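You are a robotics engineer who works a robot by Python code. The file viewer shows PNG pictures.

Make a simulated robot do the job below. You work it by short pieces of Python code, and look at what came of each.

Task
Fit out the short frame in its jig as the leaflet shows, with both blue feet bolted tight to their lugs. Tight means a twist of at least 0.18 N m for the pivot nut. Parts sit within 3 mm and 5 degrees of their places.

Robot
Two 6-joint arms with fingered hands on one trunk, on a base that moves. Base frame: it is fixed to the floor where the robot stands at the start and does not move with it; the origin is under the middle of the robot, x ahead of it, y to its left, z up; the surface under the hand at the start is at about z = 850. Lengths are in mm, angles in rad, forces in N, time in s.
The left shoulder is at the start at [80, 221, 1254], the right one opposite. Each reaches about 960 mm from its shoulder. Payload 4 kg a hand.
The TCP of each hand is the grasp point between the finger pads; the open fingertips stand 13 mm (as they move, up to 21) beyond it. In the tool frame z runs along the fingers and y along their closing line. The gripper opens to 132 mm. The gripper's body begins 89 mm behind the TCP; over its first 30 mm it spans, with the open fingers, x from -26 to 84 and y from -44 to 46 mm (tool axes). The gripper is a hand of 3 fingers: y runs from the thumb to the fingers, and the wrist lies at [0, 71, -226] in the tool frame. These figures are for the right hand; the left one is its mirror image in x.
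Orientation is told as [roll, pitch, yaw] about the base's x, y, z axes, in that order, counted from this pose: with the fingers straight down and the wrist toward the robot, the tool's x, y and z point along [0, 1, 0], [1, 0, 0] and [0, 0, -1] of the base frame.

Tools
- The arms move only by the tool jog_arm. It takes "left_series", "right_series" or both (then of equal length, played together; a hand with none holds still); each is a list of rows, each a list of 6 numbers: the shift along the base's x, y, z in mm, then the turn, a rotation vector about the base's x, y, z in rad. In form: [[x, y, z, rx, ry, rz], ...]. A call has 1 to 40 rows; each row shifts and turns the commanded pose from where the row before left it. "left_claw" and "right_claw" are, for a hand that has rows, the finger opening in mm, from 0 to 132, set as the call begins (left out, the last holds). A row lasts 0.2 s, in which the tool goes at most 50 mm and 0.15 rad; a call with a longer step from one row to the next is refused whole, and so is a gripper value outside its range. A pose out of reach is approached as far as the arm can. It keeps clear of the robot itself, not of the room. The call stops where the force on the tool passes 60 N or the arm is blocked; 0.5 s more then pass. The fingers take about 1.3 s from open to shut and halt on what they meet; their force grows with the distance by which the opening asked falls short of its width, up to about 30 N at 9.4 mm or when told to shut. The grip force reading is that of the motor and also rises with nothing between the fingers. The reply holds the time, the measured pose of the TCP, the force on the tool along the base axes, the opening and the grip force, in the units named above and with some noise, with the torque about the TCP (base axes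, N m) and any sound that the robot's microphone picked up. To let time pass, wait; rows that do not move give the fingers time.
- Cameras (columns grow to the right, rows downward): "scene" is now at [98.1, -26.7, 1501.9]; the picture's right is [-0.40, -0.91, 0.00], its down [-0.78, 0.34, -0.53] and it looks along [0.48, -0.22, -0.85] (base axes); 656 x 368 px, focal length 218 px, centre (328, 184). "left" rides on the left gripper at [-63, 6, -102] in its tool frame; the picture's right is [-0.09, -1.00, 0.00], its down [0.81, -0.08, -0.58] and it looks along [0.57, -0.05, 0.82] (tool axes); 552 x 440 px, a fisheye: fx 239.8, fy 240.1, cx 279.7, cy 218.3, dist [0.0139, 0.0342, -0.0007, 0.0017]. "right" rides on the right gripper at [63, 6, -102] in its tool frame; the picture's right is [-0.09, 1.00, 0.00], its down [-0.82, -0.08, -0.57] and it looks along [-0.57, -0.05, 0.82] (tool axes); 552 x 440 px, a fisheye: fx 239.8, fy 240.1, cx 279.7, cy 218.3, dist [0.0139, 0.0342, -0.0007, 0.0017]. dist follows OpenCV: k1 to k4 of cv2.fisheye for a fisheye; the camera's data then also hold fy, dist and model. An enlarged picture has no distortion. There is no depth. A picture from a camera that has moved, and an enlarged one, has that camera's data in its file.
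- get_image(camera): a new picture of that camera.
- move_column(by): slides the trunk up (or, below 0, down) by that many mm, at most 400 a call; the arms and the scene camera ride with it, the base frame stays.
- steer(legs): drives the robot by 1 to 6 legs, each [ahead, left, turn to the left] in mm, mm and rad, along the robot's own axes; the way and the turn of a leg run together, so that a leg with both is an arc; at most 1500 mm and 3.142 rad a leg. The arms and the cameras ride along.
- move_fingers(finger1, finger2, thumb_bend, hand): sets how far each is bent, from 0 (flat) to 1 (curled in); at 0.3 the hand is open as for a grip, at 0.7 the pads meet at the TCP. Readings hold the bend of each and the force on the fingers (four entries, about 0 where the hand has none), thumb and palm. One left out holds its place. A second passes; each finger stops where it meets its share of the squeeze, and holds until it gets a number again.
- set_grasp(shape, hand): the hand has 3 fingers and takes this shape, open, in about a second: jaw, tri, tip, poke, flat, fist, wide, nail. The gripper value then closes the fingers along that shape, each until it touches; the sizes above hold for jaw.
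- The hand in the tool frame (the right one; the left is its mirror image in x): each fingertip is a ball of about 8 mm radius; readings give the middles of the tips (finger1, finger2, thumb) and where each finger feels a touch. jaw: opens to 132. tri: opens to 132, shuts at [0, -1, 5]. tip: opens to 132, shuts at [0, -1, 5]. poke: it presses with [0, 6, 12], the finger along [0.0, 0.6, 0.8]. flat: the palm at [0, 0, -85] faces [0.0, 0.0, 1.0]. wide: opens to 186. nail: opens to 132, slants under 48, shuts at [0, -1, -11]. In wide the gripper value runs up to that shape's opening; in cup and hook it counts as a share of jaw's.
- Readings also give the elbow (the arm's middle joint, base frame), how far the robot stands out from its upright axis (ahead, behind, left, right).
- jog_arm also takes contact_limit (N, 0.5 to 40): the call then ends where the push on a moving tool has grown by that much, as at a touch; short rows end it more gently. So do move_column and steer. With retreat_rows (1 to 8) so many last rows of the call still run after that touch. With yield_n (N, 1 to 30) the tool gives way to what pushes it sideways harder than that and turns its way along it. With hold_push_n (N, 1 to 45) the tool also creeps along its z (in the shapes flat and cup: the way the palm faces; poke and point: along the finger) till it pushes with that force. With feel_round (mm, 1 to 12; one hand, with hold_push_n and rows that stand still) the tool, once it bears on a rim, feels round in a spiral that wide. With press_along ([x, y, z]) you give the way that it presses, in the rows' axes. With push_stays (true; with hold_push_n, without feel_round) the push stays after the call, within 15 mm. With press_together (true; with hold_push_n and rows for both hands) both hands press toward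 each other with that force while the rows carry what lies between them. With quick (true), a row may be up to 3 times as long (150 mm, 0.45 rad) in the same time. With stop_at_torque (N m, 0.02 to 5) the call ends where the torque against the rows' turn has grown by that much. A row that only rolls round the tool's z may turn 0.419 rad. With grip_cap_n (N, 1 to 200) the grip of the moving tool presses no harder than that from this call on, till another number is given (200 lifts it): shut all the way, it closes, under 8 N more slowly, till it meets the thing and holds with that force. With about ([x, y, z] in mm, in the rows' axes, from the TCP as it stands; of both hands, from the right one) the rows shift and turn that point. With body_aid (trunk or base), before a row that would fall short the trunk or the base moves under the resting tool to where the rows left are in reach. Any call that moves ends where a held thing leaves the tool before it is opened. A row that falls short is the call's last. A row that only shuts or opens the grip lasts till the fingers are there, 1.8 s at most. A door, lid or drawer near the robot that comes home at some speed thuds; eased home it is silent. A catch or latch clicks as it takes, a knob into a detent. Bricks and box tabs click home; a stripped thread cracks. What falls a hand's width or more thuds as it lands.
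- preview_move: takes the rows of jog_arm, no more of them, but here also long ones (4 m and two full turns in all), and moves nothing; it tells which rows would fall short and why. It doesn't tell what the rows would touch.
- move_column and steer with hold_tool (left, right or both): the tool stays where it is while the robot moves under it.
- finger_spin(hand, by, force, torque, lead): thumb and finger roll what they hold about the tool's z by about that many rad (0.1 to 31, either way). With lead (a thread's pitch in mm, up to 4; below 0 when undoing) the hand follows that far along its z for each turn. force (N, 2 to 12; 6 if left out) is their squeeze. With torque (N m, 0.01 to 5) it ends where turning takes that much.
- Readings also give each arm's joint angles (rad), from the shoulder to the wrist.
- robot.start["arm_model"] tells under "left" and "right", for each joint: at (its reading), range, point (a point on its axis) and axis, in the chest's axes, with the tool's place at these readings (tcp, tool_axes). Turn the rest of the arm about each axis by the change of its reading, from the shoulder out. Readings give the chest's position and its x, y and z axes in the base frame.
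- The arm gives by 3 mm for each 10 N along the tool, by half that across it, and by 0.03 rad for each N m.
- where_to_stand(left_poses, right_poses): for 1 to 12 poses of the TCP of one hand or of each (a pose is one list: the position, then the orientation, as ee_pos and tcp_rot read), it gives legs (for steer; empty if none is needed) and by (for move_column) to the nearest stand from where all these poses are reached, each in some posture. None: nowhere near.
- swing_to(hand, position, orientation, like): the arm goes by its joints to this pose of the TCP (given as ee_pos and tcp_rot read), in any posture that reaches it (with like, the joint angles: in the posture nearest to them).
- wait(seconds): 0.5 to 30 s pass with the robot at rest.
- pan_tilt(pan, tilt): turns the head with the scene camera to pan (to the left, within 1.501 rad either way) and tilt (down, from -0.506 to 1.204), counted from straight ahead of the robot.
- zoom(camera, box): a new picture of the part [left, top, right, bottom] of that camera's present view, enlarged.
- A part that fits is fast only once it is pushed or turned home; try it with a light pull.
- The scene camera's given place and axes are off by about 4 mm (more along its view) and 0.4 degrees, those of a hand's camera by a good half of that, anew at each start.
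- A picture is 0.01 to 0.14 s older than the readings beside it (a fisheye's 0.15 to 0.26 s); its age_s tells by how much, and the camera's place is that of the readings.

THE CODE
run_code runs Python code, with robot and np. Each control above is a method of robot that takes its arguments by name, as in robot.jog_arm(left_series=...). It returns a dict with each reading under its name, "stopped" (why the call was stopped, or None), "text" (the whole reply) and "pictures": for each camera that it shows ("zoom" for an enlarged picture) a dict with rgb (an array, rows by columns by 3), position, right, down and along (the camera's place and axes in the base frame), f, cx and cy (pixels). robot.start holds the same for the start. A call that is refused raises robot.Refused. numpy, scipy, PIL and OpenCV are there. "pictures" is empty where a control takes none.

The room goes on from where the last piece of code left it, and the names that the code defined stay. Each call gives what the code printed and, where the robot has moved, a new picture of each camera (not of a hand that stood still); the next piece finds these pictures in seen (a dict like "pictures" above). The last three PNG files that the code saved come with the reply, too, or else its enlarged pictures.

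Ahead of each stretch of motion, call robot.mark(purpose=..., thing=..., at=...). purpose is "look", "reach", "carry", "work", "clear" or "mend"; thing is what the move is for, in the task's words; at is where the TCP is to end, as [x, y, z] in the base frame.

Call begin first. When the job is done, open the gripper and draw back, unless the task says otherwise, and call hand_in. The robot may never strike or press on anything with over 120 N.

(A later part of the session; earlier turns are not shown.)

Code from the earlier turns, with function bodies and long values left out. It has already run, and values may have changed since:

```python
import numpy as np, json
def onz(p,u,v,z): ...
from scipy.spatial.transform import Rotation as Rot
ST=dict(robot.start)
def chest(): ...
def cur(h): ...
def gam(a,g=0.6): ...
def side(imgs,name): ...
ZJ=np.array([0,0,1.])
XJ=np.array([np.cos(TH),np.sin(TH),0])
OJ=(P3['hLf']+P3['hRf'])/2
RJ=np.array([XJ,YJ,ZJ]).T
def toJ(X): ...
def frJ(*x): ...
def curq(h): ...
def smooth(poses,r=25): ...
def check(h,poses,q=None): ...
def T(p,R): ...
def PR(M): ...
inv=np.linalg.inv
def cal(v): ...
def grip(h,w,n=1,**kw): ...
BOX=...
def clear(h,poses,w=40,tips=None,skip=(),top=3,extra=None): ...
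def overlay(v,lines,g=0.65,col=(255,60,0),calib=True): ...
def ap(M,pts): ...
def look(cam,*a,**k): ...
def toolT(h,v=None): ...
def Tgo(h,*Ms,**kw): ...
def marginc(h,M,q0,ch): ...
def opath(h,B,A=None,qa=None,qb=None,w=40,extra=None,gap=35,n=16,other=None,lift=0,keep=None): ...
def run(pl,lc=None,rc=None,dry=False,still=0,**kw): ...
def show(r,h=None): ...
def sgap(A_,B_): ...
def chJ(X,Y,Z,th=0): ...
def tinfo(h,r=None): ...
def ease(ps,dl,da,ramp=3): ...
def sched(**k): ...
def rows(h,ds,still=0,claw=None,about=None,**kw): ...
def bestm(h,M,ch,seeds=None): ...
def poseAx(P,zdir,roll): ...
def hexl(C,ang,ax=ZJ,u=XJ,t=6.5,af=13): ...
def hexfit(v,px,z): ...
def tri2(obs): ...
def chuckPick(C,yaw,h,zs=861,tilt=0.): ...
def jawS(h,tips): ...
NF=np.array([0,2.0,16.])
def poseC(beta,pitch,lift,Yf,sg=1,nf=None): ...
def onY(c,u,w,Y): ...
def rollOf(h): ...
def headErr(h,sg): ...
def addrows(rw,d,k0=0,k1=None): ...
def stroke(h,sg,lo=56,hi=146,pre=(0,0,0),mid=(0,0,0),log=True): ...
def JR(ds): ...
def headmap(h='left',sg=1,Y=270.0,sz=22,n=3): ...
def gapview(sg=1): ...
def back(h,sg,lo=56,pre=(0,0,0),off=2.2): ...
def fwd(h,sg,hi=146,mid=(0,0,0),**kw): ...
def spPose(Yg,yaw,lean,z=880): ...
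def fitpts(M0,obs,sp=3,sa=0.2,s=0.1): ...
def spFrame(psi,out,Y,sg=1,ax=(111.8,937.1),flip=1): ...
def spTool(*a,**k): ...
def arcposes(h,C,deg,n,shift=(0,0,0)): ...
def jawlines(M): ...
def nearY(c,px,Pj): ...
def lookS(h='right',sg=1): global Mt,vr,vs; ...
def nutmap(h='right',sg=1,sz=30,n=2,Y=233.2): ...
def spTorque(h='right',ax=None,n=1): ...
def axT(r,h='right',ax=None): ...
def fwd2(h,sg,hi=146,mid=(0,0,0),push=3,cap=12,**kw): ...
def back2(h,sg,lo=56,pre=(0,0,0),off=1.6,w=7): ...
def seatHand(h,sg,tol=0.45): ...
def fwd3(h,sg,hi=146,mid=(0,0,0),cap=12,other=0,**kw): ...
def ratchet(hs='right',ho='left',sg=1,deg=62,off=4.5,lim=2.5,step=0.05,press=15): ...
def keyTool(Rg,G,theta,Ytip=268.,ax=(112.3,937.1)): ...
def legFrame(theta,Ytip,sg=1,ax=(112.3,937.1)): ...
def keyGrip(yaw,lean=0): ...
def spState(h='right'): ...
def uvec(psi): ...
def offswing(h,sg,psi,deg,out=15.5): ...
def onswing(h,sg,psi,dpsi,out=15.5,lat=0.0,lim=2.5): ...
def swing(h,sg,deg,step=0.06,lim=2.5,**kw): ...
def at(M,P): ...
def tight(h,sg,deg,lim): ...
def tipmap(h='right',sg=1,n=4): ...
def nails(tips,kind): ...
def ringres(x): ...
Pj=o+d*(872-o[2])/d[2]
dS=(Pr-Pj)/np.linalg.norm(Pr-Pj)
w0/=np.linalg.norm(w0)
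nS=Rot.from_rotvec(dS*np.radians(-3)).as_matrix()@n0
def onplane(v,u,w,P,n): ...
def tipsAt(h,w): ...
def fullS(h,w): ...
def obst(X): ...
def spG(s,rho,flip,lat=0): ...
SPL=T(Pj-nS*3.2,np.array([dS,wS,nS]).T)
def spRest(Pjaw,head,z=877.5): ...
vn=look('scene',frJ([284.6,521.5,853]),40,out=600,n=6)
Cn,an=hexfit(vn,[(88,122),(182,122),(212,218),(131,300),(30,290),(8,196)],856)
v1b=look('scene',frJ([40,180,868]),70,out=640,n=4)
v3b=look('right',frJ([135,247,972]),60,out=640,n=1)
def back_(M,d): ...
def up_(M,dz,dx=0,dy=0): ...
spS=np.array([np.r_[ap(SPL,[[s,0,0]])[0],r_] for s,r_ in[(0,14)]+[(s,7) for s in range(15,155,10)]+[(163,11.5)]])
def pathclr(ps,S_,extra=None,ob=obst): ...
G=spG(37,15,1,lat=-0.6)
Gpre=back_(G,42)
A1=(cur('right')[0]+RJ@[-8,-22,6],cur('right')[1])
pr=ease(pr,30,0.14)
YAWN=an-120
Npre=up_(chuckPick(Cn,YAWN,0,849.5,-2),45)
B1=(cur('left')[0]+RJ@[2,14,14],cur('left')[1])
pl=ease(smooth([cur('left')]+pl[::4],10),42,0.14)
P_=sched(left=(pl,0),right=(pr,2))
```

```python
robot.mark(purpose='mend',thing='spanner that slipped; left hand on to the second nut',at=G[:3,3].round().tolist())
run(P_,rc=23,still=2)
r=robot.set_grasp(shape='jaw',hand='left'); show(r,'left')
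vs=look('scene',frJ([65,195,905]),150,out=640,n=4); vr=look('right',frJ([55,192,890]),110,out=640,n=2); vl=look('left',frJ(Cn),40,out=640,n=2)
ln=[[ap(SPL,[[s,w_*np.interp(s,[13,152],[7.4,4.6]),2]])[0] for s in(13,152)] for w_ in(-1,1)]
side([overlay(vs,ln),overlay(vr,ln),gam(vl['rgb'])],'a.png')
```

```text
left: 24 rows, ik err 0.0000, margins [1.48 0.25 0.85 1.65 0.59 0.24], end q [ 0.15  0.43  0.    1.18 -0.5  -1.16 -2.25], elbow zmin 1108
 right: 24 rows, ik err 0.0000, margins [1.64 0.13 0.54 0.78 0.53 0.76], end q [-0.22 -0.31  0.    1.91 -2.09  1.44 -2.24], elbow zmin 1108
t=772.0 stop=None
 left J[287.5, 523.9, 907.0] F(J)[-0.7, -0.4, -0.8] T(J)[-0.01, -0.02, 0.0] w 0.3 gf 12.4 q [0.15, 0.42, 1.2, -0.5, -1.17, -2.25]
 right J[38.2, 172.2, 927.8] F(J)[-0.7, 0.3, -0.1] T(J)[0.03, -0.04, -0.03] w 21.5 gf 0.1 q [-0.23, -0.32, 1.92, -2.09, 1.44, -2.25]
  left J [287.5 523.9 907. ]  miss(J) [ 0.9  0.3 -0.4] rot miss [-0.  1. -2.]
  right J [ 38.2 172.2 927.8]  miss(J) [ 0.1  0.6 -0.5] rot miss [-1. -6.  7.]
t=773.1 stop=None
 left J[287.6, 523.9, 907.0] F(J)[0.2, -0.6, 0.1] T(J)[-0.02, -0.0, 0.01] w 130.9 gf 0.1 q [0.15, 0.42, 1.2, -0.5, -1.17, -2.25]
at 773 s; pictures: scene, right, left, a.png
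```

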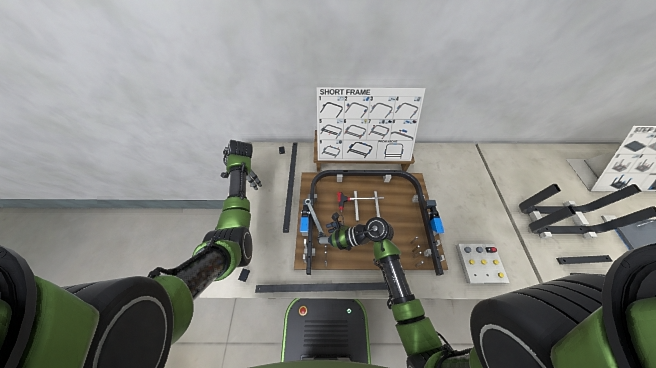

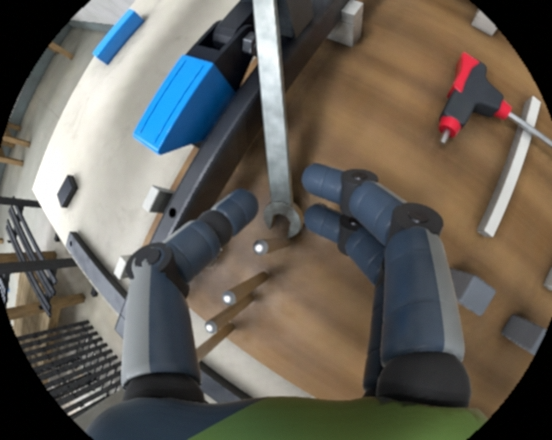

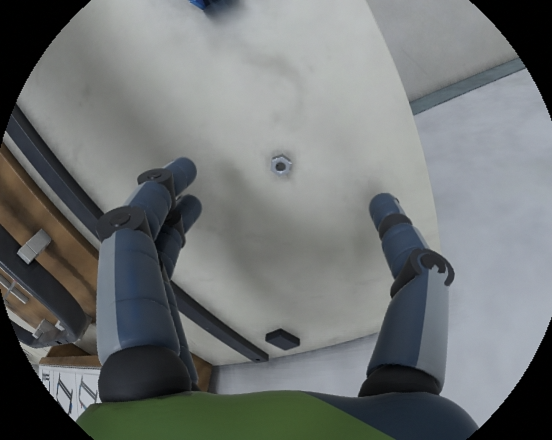

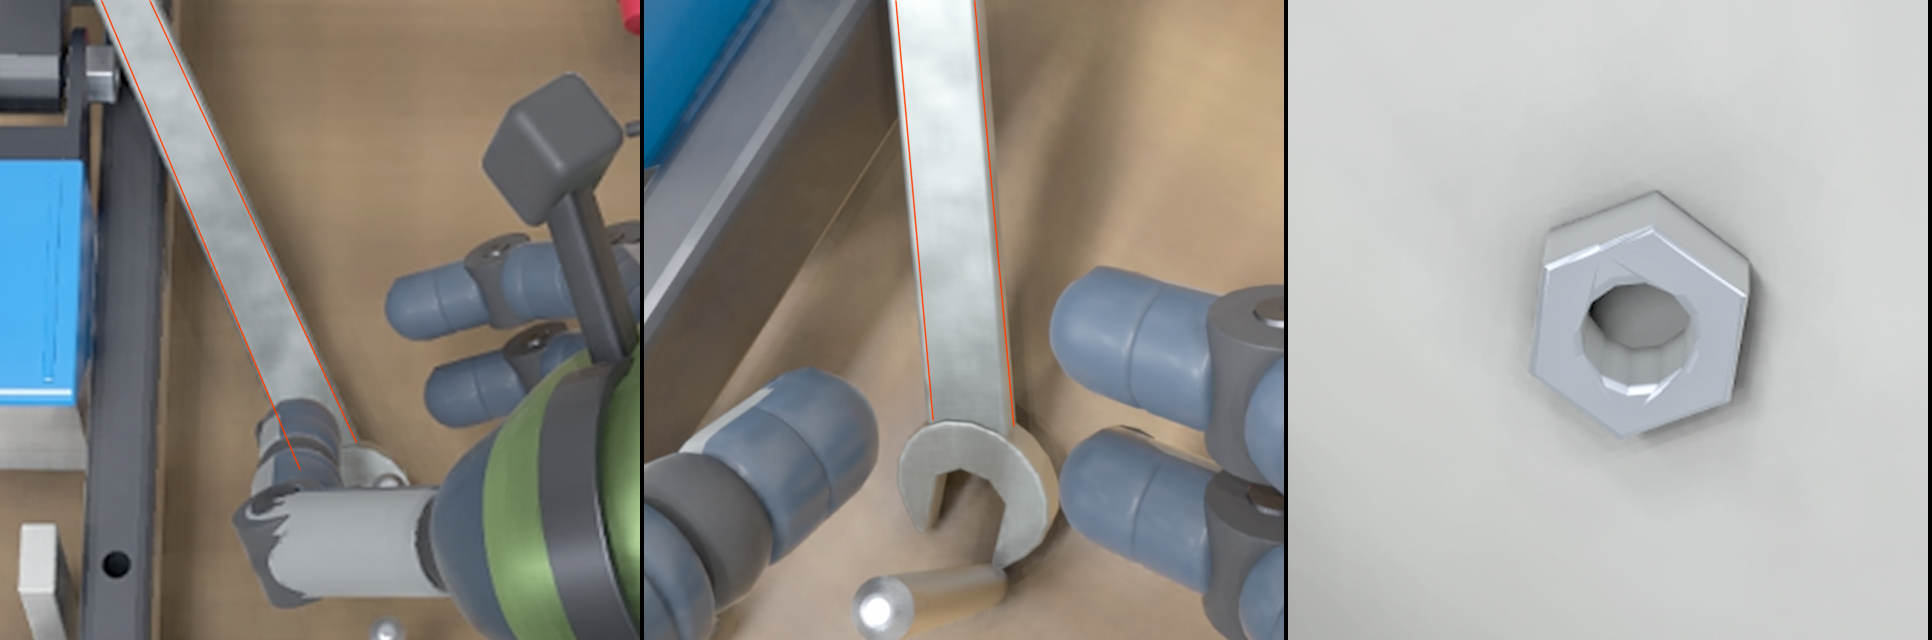

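```python
G=spG(37,15,1,lat=-0.8); Pc=Pj-nS*3.2+dS*37
def turnabout(M,P,rv,shift=0): D=Rot.from_rotvec(rv).as_matrix(); return T(P+D@(M[:3,3]-P)+shift,D@M[:3,:3])
Gmid=turnabout(G,Pc,dS*np.radians(-4)+ZJ*np.radians(2.5),-w0*6)
G2=turnabout(G,Pc,dS*np.radians(-13)+ZJ*np.radians(5.8),-w0*12.5)
for M in(G,Gmid,G2): print(pathclr([PR(M)],fullS('right',22))[0],marginc('right',M,curq('right'),chest())[0])
r=Tgo('right',G,dl=6,claw=23,contact_limit=3,still=0)
if not r['stopped']: r=Tgo('right',Gmid,G2,dl=4,da=0.06,r=2,contact_limit=4,still=2)
tinfo('right',r)
vs=look('scene',frJ([65,195,905]),150,out=640,n=4); vr=look('right',frJ([62,186,895]),100,out=640,n=2); side([overlay(vs,ln),overlay(vr,ln)],'a.png')
```

```text
[ 4.2  9.4 20.1 25.2 38.2 59.9 64.6] 0.22
[ 9.5 10.5 16.7 23.8 38.6 60.4 63.2] 0.22
[ 7.8 13.  15.7 22.6 34.9 56.3 63.5] 0.19
 right: 7 rows, ik err 0.0000, margins [1.59 0.15 0.66 0.78 0.57 0.71], end q [-0.28 -0.24  0.    1.76 -2.08  1.35 -2.29], elbow zmin 1113
t=775.2 stop=None
 right J[56.7, 190.1, 894.5] F(J)[0.4, -0.1, 1.1] T(J)[0.02, 0.03, 0.0] w 21.5 gf 0.1 q [-0.28, -0.25, 1.78, -2.08, 1.35, -2.29]
  right J [ 56.7 190.1 894.5]  miss(J) [ 0.9 -1.2 -1.3] rot miss [-1. -0. -2.]
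 right: 4 rows, ik err 0.0000, margins [1.51 0.19 0.73 0.59 0.66 0.71], end q [-0.36 -0.27  0.    1.84 -2.27  1.25 -2.2 ], elbow zmin 1113
t=776.6 stop=None
 right J[61.7, 181.3, 897.4] F(J)[-0.8, 0.6, -0.1] T(J)[0.03, -0.03, -0.03] w 21.6 gf 0.0 q [-0.36, -0.28, 1.85, -2.28, 1.26, -2.18]
  right J [ 61.7 181.3 897.4]  miss(J) [-0.1  0.   1.6] rot miss [ 2.  6. -7.]
  tipsJ [[82.3, 172.0, 900.8], [66.5, 161.1, 886.1], [52.4, 199.3, 893.1]] TCP [ 61.5 181.4 897.3]
   [] tips [[11.6, 19.4, 4.6], [-12.6, 19.5, 4.7], [-0.6, -20.0, 4.6]] F [0.0, 0.0, 0.0, 0.0, 0.1, 0.0]
at 777 s; pictures: scene, right, a.png
```

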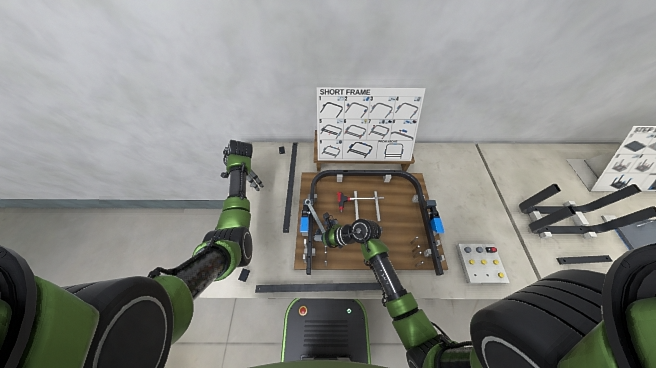

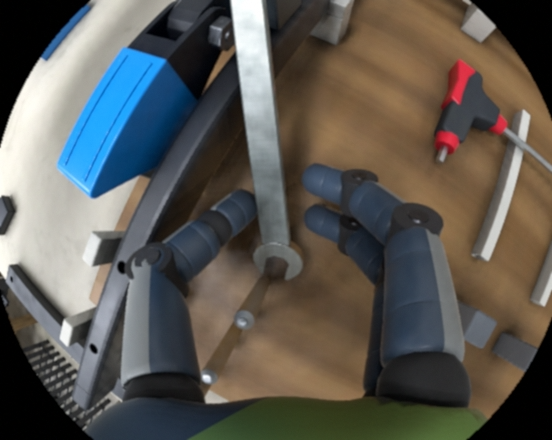

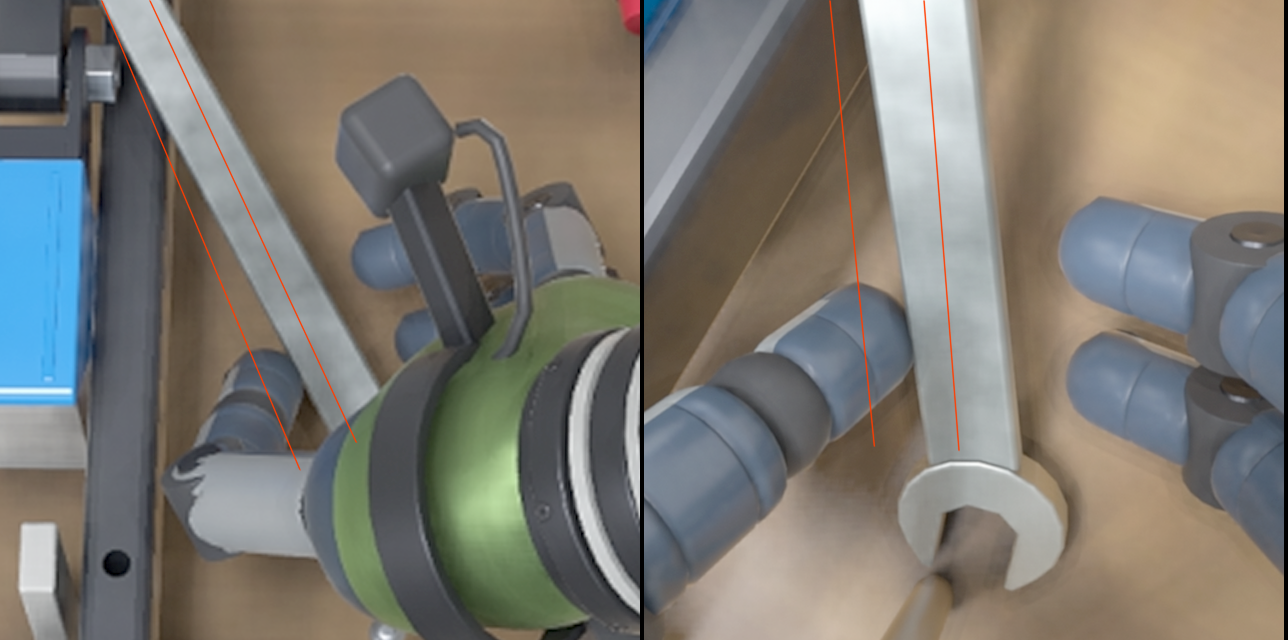

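```python
zt=RJ.T@cur('right')[1][:,2]
r=rows('right',[tuple(zt*2.0)],still=0)
r=grip('right',0,n=1,grip_cap_n=14)
Mg=toolT('right')
r=rows('right',[(0,-1,5),(1,-3,12),(3,-6,16)],still=2)
Mr=toolT('right'); tinfo('right',r)
vr=look('right',ap(Mr,[[0,0,5]])[0],150,out=800,n=1); vs=look('scene',ap(Mr,[[45,0,5]])[0],230,out=800,n=2); side([gam(vr['rgb']),gam(vs['rgb'])],'a.png')
```

```text
t=777.2 stop=None
 right J[62.5, 182.4, 896.6] F(J)[-0.4, -0.4, 0.3] T(J)[0.03, -0.03, 0.0] w 21.6 gf 0.0 q [-0.36, -0.27, 1.85, -2.27, 1.25, -2.19]
t=778.8 stop=None
 right J[62.6, 182.4, 896.3] F(J)[-0.1, 0.3, -1.1] T(J)[-0.04, 0.0, 0.02] w 0.0 gf 5.8 q [-0.36, -0.27, 1.84, -2.27, 1.25, -2.19]
  tips [[11.9, 8.9, 4.6], [-11.2, 6.4, 4.6], [0.4, -5.4, 4.2]] forces [0.3, 0.0, 0.0, 0.1, 0.0, 0.0]
t=780.8 stop=None
 right J[68.3, 171.7, 927.4] F(J)[1.0, 0.1, -1.1] T(J)[0.02, -0.01, 0.0] w 0.0 gf 13.6 q [-0.32, -0.28, 1.95, -2.28, 1.35, -2.14]
  tipsJ [[80.5, 175.5, 931.9], [64.4, 164.9, 917.0], [68.8, 173.0, 926.4]] TCP [ 68.2 171.4 927.7]
   [] tips [[12.5, 3.5, 4.2], [-11.9, 3.2, 4.4], [0.3, -1.0, 1.8]] F [0.2, 0.1, 0.0, 0.1, 0.0, 0.1]
at 781 s; pictures: scene, right, a.png
```

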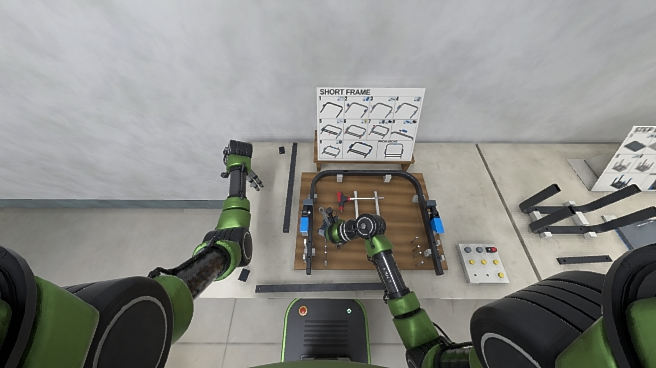

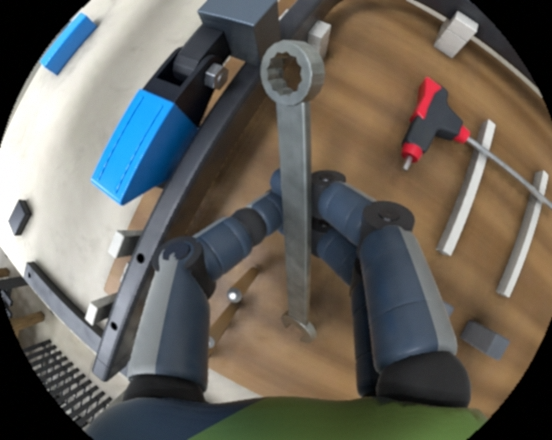

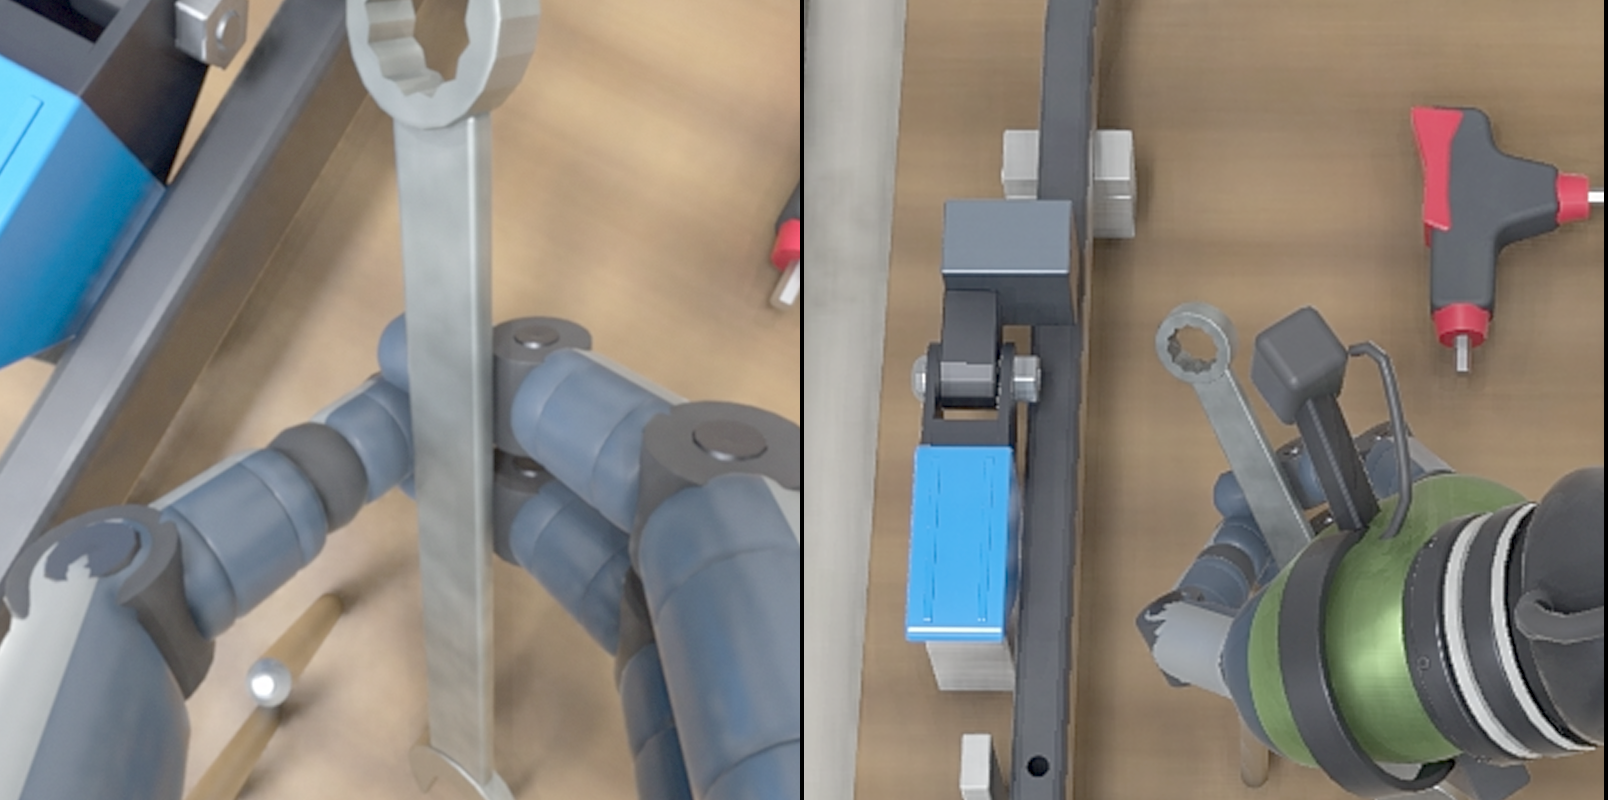

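```python
a1=look('scene',ap(Mr,[[85,-5,-35]])[0],90,out=640,n=5); a2=look('right',ap(Mr,[[80,0,-35]])[0],60,out=640,n=2); a3=look('right',frJ([42,166,868]),70,out=640,n=3)
side([gam(a1['rgb']),gam(a2['rgb']),gam(a3['rgb'])],'a.png')
a4=look('left',frJ([65,180,940]),260,out=640,n=2); side([gam(a4['rgb'])],'b.png')
```

```text
at 781 s; pictures: a.png, b.png
```

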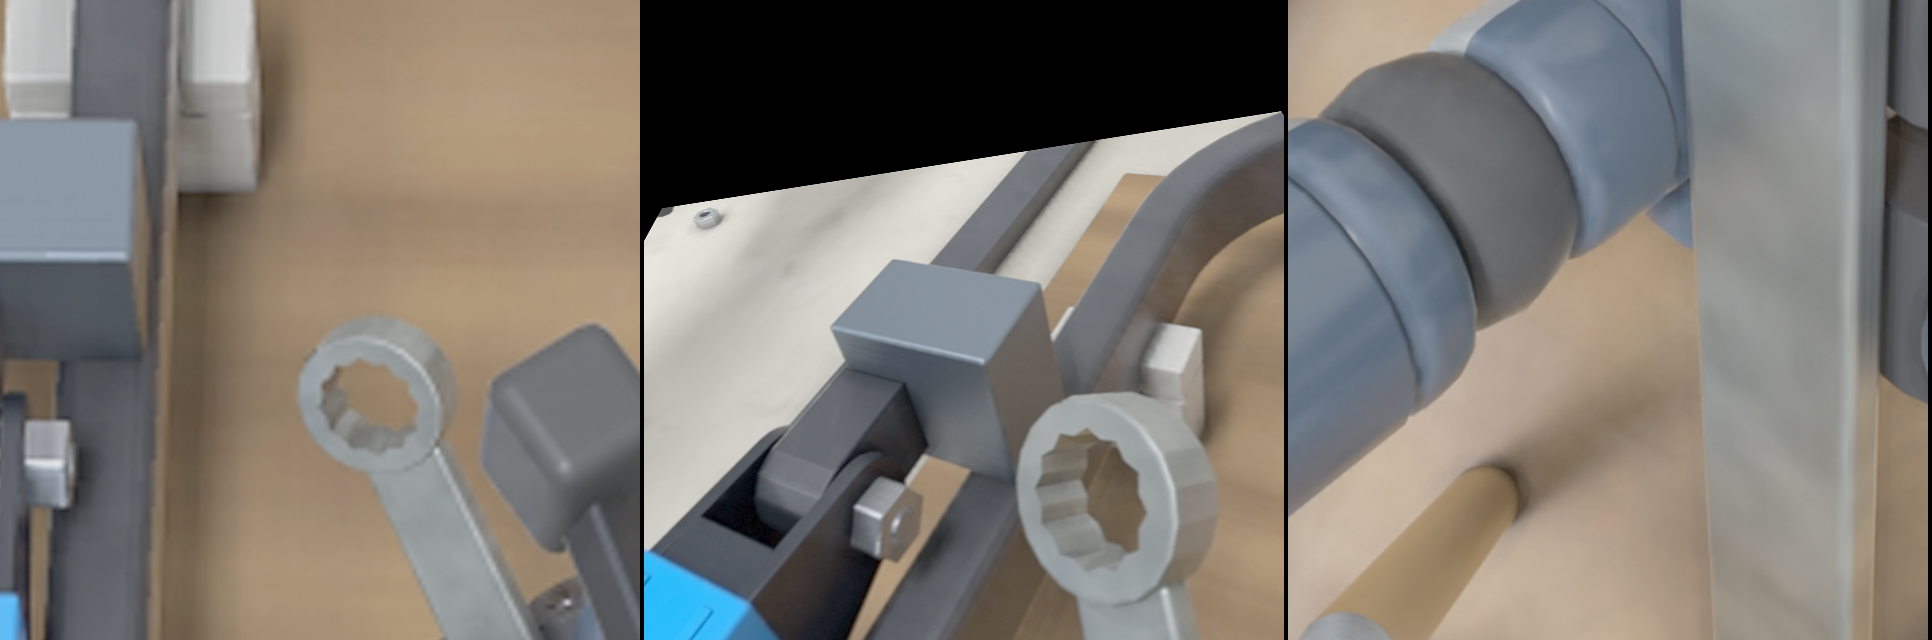

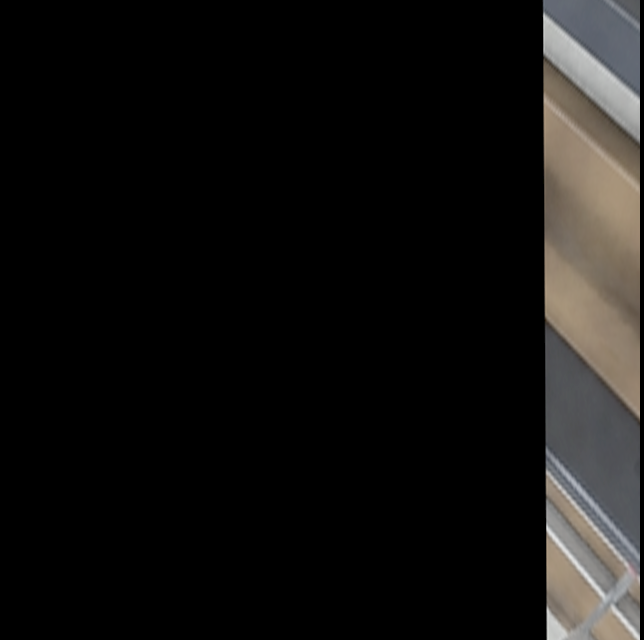

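```python
Pr2,e=tri2([(cal(a1),(370,402)),(cal(a2),(454,505))]); print('ring',toJ(Pr2).round(1),e,'in tool',ap(inv(Mr),[Pr2]).round(1))
b=robot.get_image(camera='right')['pictures']['right']; Pg=onz(b,298,325,872); print(toJ(Pg))
a3=look('right',Pg,60,out=640,n=3); side([gam(a3['rgb'])],'a.png')
```

```text
ring [104.8 187.6 975.4] [0.01, 0.01] in tool [[ 60.2   7.2 -14. ]]
[ -1.24 118.42 872.  ]
at 781 s; pictures: a.png
```

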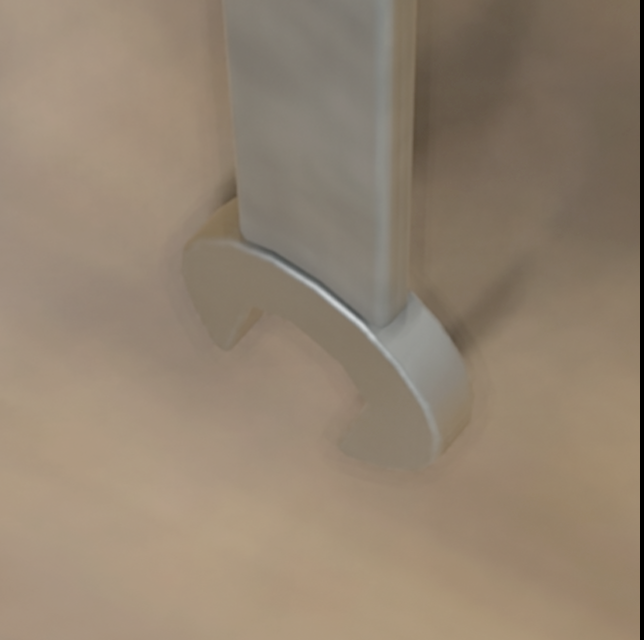

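```python
Pj2=onz(cal(a3),305,345,872.5); print(toJ(Pj2),np.linalg.norm(Pj2-Pr2))
def spLean(P,hd,el):
    a,e=np.radians([hd,el]); x=RJ@[np.cos(a)*np.cos(e),np.sin(a)*np.cos(e),np.sin(e)]; y=np.cross(ZJ,x); y/=np.linalg.norm(y)
    return T(frJ([P[0],P[1],861+10.5*np.sin(e)+4*np.cos(e)]),np.array([x,y,np.cross(x,y)]).T)
d=RJ.T@(Pr2-Pj2); hd0=np.degrees(np.arctan2(d[1],d[0])); el0=np.degrees(np.arcsin(d[2]/np.linalg.norm(d))); J0=toJ(Pj2)[:2]+[1.5,1]
H=inv(spLean(J0,hd0,el0))@Mr; print(hd0,el0,H.round(2))
S0=np.vstack([jawS('right',ST['right_fingertips']),nails(ST['right_fingertips'],'jaw')])
def lay(u,elf):
    ue=min(1,u*1.25); ue=1-(1-ue)**1.6; uj=np.clip((u-0.25)/0.75,0,1); uj=uj*uj*(3-2*uj); uh=np.clip((u-0.1)/0.85,0,1)
    el=el0+(elf+4-el0)*ue-4*np.clip((u-0.8)/0.2,0,1)
    return spLean(J0+(np.array([38,148])-J0)*uj,hd0*(1-uh),el)@H
for elf in(15,14,13,12): print(elf,pathclr([PR(lay(1,elf))],S0)[0],toJ(lay(1,elf)[:3,3]).round(1))
ps=[PR(lay(u,14)) for u in np.linspace(0,1,25)]; print(pathclr(ps,S0),pathclr(ps[-1:],fullS('right',26))); check('right',ps)
```

```text
[ -2.34 120.88 872.5 ] 162.8481384269384
31.931572256974817 39.180666704211724 [[  1.     0.03  -0.03 101.72]
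 [  0.03  -1.     0.01   5.54]
 [ -0.03  -0.01  -1.    -9.43]
 [  0.     0.     0.     1.  ]]
15 [ 20.    5.1  86.3 114.9 134.9 163.3   5.8] [138.7 153.5 884.8]
14 [ 19.8   3.4  87.3 116.2 136.3 165.1   4.3] [139.  153.5 882.9]
13 [ 19.7   1.7  88.3 117.4 137.6 166.8   3. ] [139.2 153.5 881. ]
12 [ 19.6  -0.   89.2 118.7 139.  168.6   1.9] [139.5 153.5 879. ]
(array([17.4,  3.4, 23.5, 43. , 59.8, 84.9,  4.3]), array([18, 24,  0,  0,  0,  0, 24])) (array([ 12. ,   2.9,  87.3, 116.2, 136.3, 165.1,  -4.1]), array([0, 0, 0, 0, 0, 0, 0]))
 right: 24 rows, ik err 0.0000, margins [1.51 0.19 0.64 0.35 0.62 0.86], end q [-0.34  0.03  0.    1.63 -2.51  1.28 -1.41], elbow zmin 1109
at 781 s; pictures: none, as the robot has not moved
```

```python
def lay(u,elf):
    ue=min(1,u*1.25); ue=1-(1-ue)**1.6; uj=np.clip((u-0.3)/0.7,0,1); uj=uj*uj*(3-2*uj); uh=np.clip((u-0.1)/0.85,0,1)
    el=el0+(elf+4-el0)*ue-4*np.clip((u-0.8)/0.2,0,1)
    return spLean(J0+(np.array([22,135])-J0)*uj,hd0*(1-uh)+1.5*uh,el)@H
ps=[PR(lay(u,13.5)) for u in np.linspace(0,1,25)]; print(pathclr(ps,S0),pathclr(ps[-1:],fullS('right',26)))
pm,Rm=cur('right'); ps=[(p+pm-Mr[:3,3],R_@Mr[:3,:3].T@Rm) for p,R_ in ps]
robot.mark(purpose='mend',thing='spanner: lay it flat on the board',at=ps[-1][0].round().tolist())
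r=run({'right':ease(ps,7,0.05)},still=2)
Mr=toolT('right'); vr=look('right',ap(Mr,[[0,0,5]])[0],170,out=800,n=1); vs=look('scene',frJ([105,140,875]),240,out=800,n=2); side([gam(vr['rgb']),gam(vs['rgb'])],'a.png')
```

```text
(array([23.9,  2.6, 23.5, 43. , 59.8, 84.9, -0.9]), array([14, 24,  0,  0,  0,  0, 24])) (array([ 22.5,   2.1,  74.1, 102. , 121.7, 152.2,  -3.4]), array([0, 0, 0, 0, 0, 0, 0]))
 right: 18 rows, ik err 0.0000, margins [1.51 0.19 0.64 0.37 0.62 0.86], end q [-0.32 -0.02  0.    1.67 -2.49  1.31 -1.43], elbow zmin 1109
t=785.0 stop=None
 right J[121.4, 144.3, 881.8] F(J)[-0.2, 0.5, 0.6] T(J)[-0.0, 0.02, 0.0] w 0.0 gf 13.6 q [-0.33, -0.03, 1.7, -2.5, 1.31, -1.44]
  right J [121.4 144.3 881.8]  miss(J) [-1.6  0.9  0.2] rot miss [-1. -8.  6.]
at 785 s; pictures: scene, right, a.png
```

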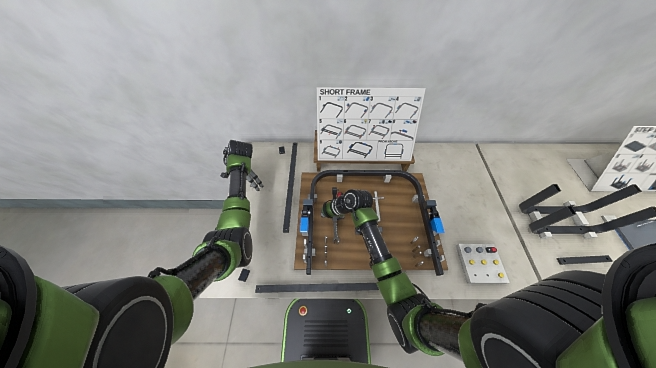

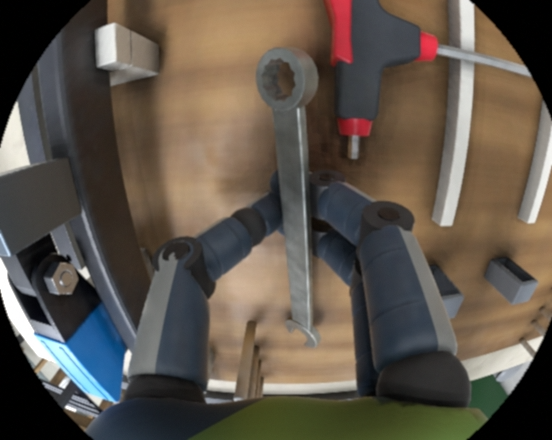

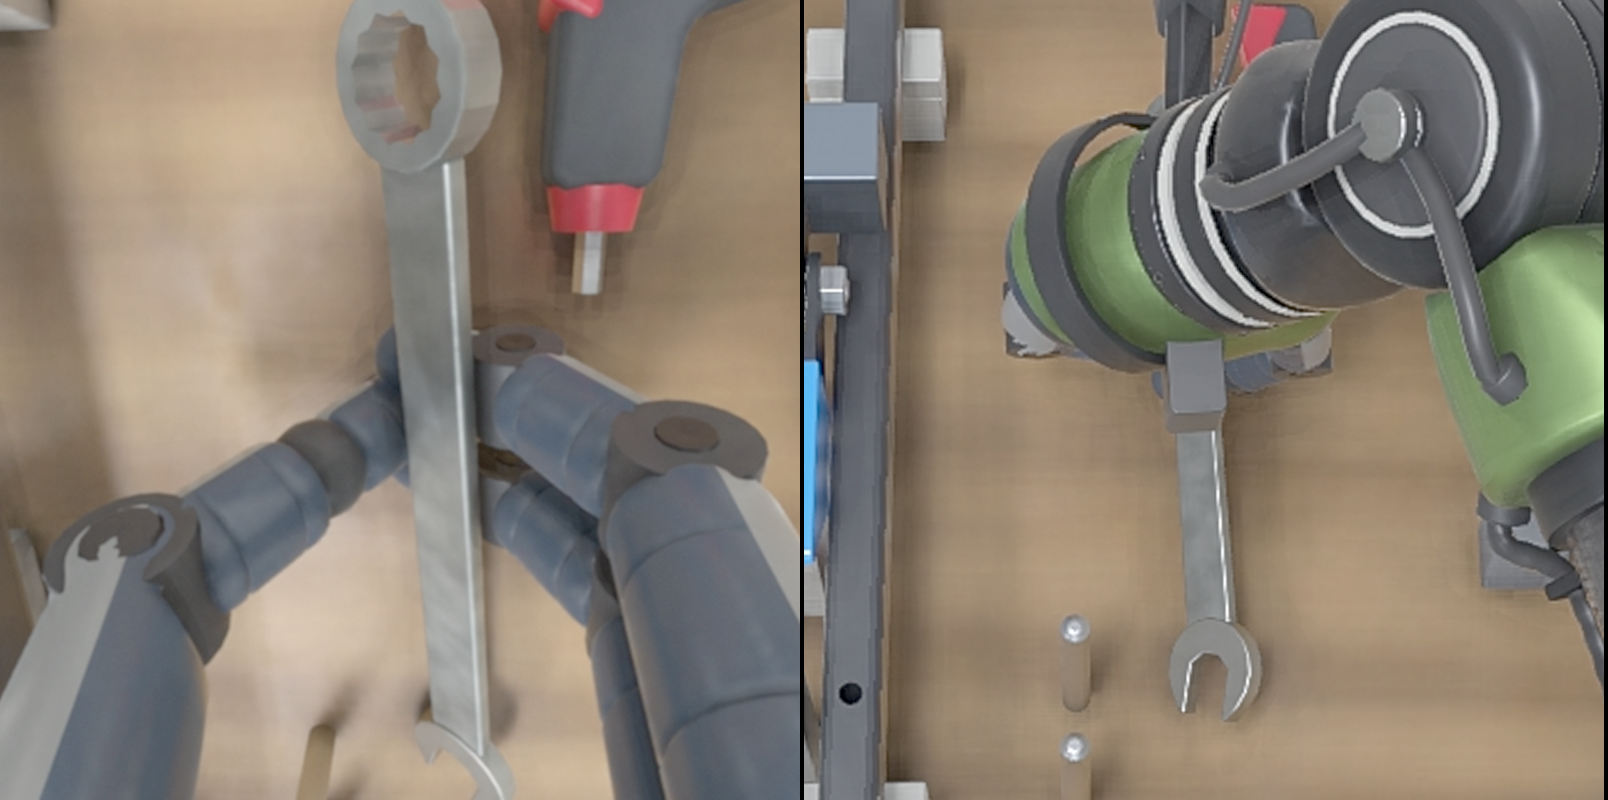

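```python
r=rows('right',[(0,2,0),(0,3,0)],still=4,claw=30); tinfo('right',r)
Mr=toolT('right'); vr=look('right',ap(Mr,[[0,0,5]])[0],190,out=800,n=1); vs=look('scene',frJ([105,140,875]),240,out=800,n=2); side([gam(vr['rgb']),gam(vs['rgb'])],'a.png')
```

```text
t=786.4 stop=None
 right J[121.7, 149.1, 881.7] F(J)[-0.7, -0.4, 0.4] T(J)[0.01, 0.02, 0.0] w 28.7 gf 0.1 q [-0.34, -0.03, 1.69, -2.5, 1.3, -1.42]
  tipsJ [[135.9, 127.0, 879.7], [112.9, 127.2, 874.2], [120.1, 172.9, 878.8]] TCP [121.6 149.1 882.5]
   [] tips [[12.0, 23.0, 5.3], [-11.6, 21.3, 5.9], [-0.8, -23.8, 3.7]] F [0.0, 0.1, 0.1, 0.1, 0.0, 0.0]
at 786 s; pictures: scene, right, a.png
```

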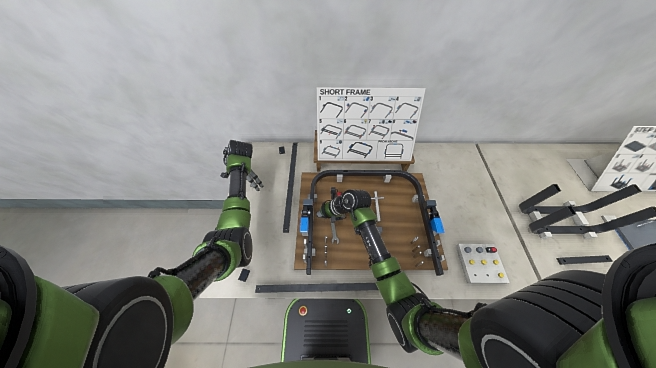

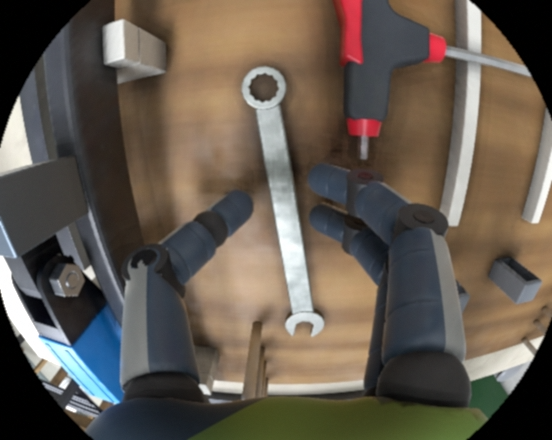

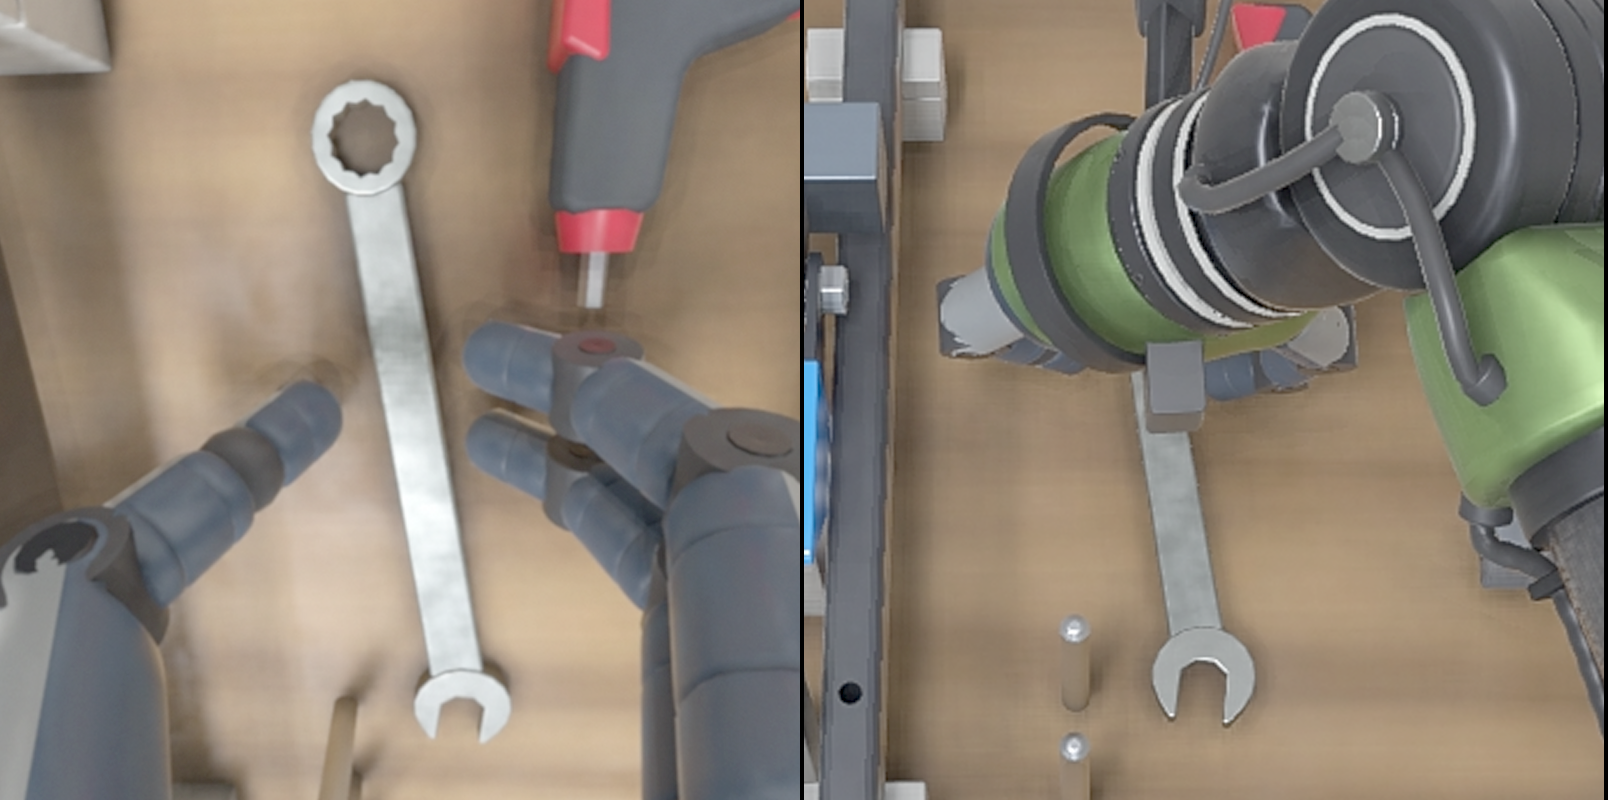

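```python
SPJ=toJ(onz(cal(vr),463,708,867.5)); SPR=toJ(onz(cal(vr),363,138,868)); print(SPJ,SPR,np.linalg.norm(SPJ-SPR),toJ(onz(cal(vs),400,677,867.5)))
Cn2,an2=hexfit(vl,[(367,228),(458,296),(442,400),(335,437),(242,370),(258,268)],856)
for c in[(-350,-172,1484),(-350,-150,1484),(-370,-172,1484)]:
    ch=chJ(*c); print(c)
    for rl in(34,56,90,124,146): print('  outer',rl,bestm('right',poseAx([112.3,-266,937],[0,1,0],rl),ch))
    print('  inner',bestm('left',poseC(58,0,4,232,-1),ch))
```

```text
[ 20.68 133.13 867.5 ] [180.18 156.65 868.  ] 161.22979660382737 [ 20.96 133.15 867.5 ]
centre [285.44 521.72 856.  ] r [7.17 7.22 7.32 7.19 7.31 7.22] flat normal -8.3
(-350, -172, 1484)
  outer 34 (-1.0, [0.21, 0.39, 0.0, 0.68, 0.81, -2.01, -1.35])
  outer 56 (0.07, [0.23, 0.22, 0.0, 1.08, 0.79, -1.94, -1.48])
  outer 90 (0.38, [0.25, 0.09, 0.0, 1.28, 0.84, -1.63, -1.89])
  outer 124 (0.45, [0.28, -0.01, 0.0, 1.36, 1.04, -1.32, -2.4])
  outer 146 (0.17, [0.29, -0.04, 0.0, 1.33, 1.28, -1.18, -2.83])
  inner (0.28, [-0.1, 0.19, 0.0, 1.15, 0.87, -1.72, -1.26])
(-350, -150, 1484)
  outer 34 (-1.07, [0.26, 0.51, 0.0, 0.46, 0.73, -2.01, -1.46])
  outer 56 (0.04, [0.28, 0.23, 0.0, 1.05, 0.76, -1.96, -1.52])
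  outer 90 (0.35, [0.3, 0.1, 0.0, 1.26, 0.82, -1.66, -1.92])
  outer 124 (0.47, [0.34, 0.01, 0.0, 1.34, 1.03, -1.36, -2.43])
  outer 146 (0.15, [0.35, -0.02, 0.0, 1.31, 1.27, -1.24, -2.85])
  inner (0.32, [-0.15, 0.2, 0.0, 1.14, 0.88, -1.69, -1.23])
(-370, -172, 1484)
  outer 34 (-0.53, [0.21, 0.46, 0.0, 0.61, 0.8, -2.01, -1.34])
  outer 56 (0.1, [0.22, 0.28, 0.0, 0.99, 0.79, -1.91, -1.49])
  outer 90 (0.4, [0.24, 0.14, 0.0, 1.21, 0.84, -1.61, -1.89])
  outer 124 (0.5, [0.26, 0.04, 0.0, 1.3, 1.04, -1.3, -2.4])
  outer 146 (0.17, [0.28, 0.01, 0.0, 1.27, 1.28, -1.17, -2.83])
  inner (0.29, [-0.1, 0.26, 0.0, 1.06, 0.86, -1.71, -1.28])
at 786 s; pictures: none, as the robot has not moved
```

```python
YAWN=-127.7; Cn=np.array([285.35,521.6,856]); N8=chuckPick(Cn,YAWN,11,849.5,-2)
Rpre=poseAx([112,34,1050],[0,1,0],120)
A1=(cur('right')[0]+RJ@[-3,0,35],cur('right')[1])
pr=opath('right',PR(Rpre),A=A1,qb=np.array([0.25,0,0,1.6,-2.1,1.35,0.8]),w=30,gap=40)
pr=ease(smooth([cur('right')]+pr[::4],15),42,0.145); clear('right',pr[3:],w=30)
Ml=toolT('left'); pm,Rm=cur('left'); pl=ease([(pm,Rm),(pm+N8[:3,3]-Ml[:3,3],N8[:3,:3]@Ml[:3,:3].T@Rm)],6,0.05)
robot.mark(purpose='reach',thing='second nut',at=chuckPick(Cn,YAWN,2.5,849.5,-2)[:3,3].round().tolist())
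r=run(sched(left=(pl,6),right=(pr,0)),lc=15,still=1)
tinfo('left',r); Ml=toolT('left'); print('want',toJ(N8[:3,3]).round(1))
vl=look('left',frJ(Cn),60,out=700,n=2); side([overlay(vl,hexl(frJ([Cn[0],Cn[1],852.75]),-8,ZJ,XJ)),gam(look('scene',frJ(Cn),90,out=700,n=3)['rgb'])],'a.png')
```

```text
clear right [('key', (23.2, 0, 0)), ('blockL', (35.4, 0, 37)), ('tubeL', (40.1, 0, 33))]
 left: 25 rows, ik err 0.0000, margins [1.71 0.89 1.04 2.35 0.85 0.75], end q [ 0.16  0.43  0.    1.08 -0.51 -1.05 -2.24], elbow zmin 1159
 right: 25 rows, ik err 0.0000, margins [1.48 0.44 0.71 0.35 0.38 1.57], end q [ 0.38 -0.01  0.    1.7  -2.16  1.62  1.03], elbow zmin 1109
Traceback (most recent call last):
  File "code307", line 8, in <module>
    r=run(sched(left=(pl,6),right=(pr,0)),lc=15,still=1)
  File "code69", line 16, in run
    r=robot.jog_arm(**a,**kw); upd(r)
Refused: row 13 steps farther than a row can; nothing moved
at 786 s; pictures: scene
```

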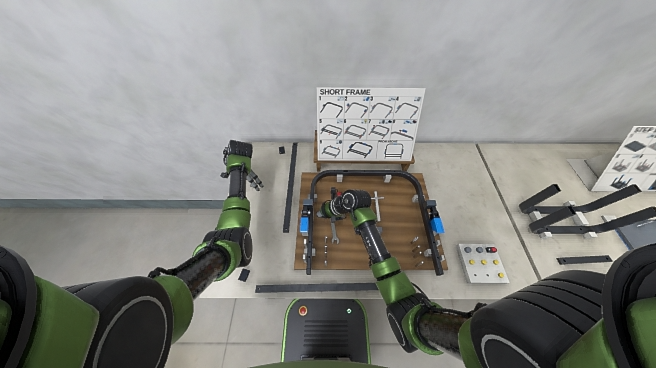

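```python
pr=ease(pr,40,0.13)
r=run(sched(left=(pl,6),right=(pr,0)),lc=15,still=1)
tinfo('left',r); Ml=toolT('left'); print('want',toJ(N8[:3,3]).round(1))
vl=look('left',frJ(Cn),60,out=700,n=2); side([overlay(vl,hexl(frJ([Cn[0],Cn[1],852.75]),-8,ZJ,XJ)),gam(look('scene',frJ(Cn),90,out=700,n=3)['rgb'])],'a.png')
```

```text
left: 27 rows, ik err 0.0000, margins [1.71 0.89 1.04 2.35 0.85 0.75], end q [ 0.16  0.43  0.    1.08 -0.51 -1.05 -2.24], elbow zmin 1159
 right: 27 rows, ik err 0.0000, margins [1.48 0.44 0.71 0.35 0.38 1.57], end q [ 0.38 -0.01  0.    1.7  -2.16  1.62  1.03], elbow zmin 1109
t=792.4 stop=None
 left J[288.1, 522.8, 874.8] F(J)[-0.6, 0.3, 0.0] T(J)[-0.01, -0.02, -0.03] w 15.3 gf 0.0 q [0.16, 0.42, 1.1, -0.5, -1.06, -2.24]
 right J[112.3, 32.9, 1051.5] F(J)[-0.3, -0.1, 0.5] T(J)[-0.03, -0.01, 0.0] w 29.1 gf 0.0 q [0.39, -0.02, 1.72, -2.16, 1.62, 1.04]
  left J [288.1 522.8 874.8]  miss(J) [ 0.7 -1.5  0.7] rot miss [-4.  5.  2.]
  right J [ 112.3   32.9 1051.5]  miss(J) [ 0.3 -1.1  1.5] rot miss [ 1.  5. -6.]
  tipsJ [[269.0, 518.1, 870.0], [286.8, 502.8, 869.4], [297.2, 536.0, 870.1]] TCP [287.8 523.3 874. ]
   [] tips [[-11.8, 15.4, 4.6], [11.7, 16.6, 5.3], [-0.3, -16.0, 3.3]] F [0.0, 0.1, 0.0, 0.1, 0.1, 0.0]
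want [287.2 524.1 873.4]
at 792 s; pictures: scene, right, left, a.png
```

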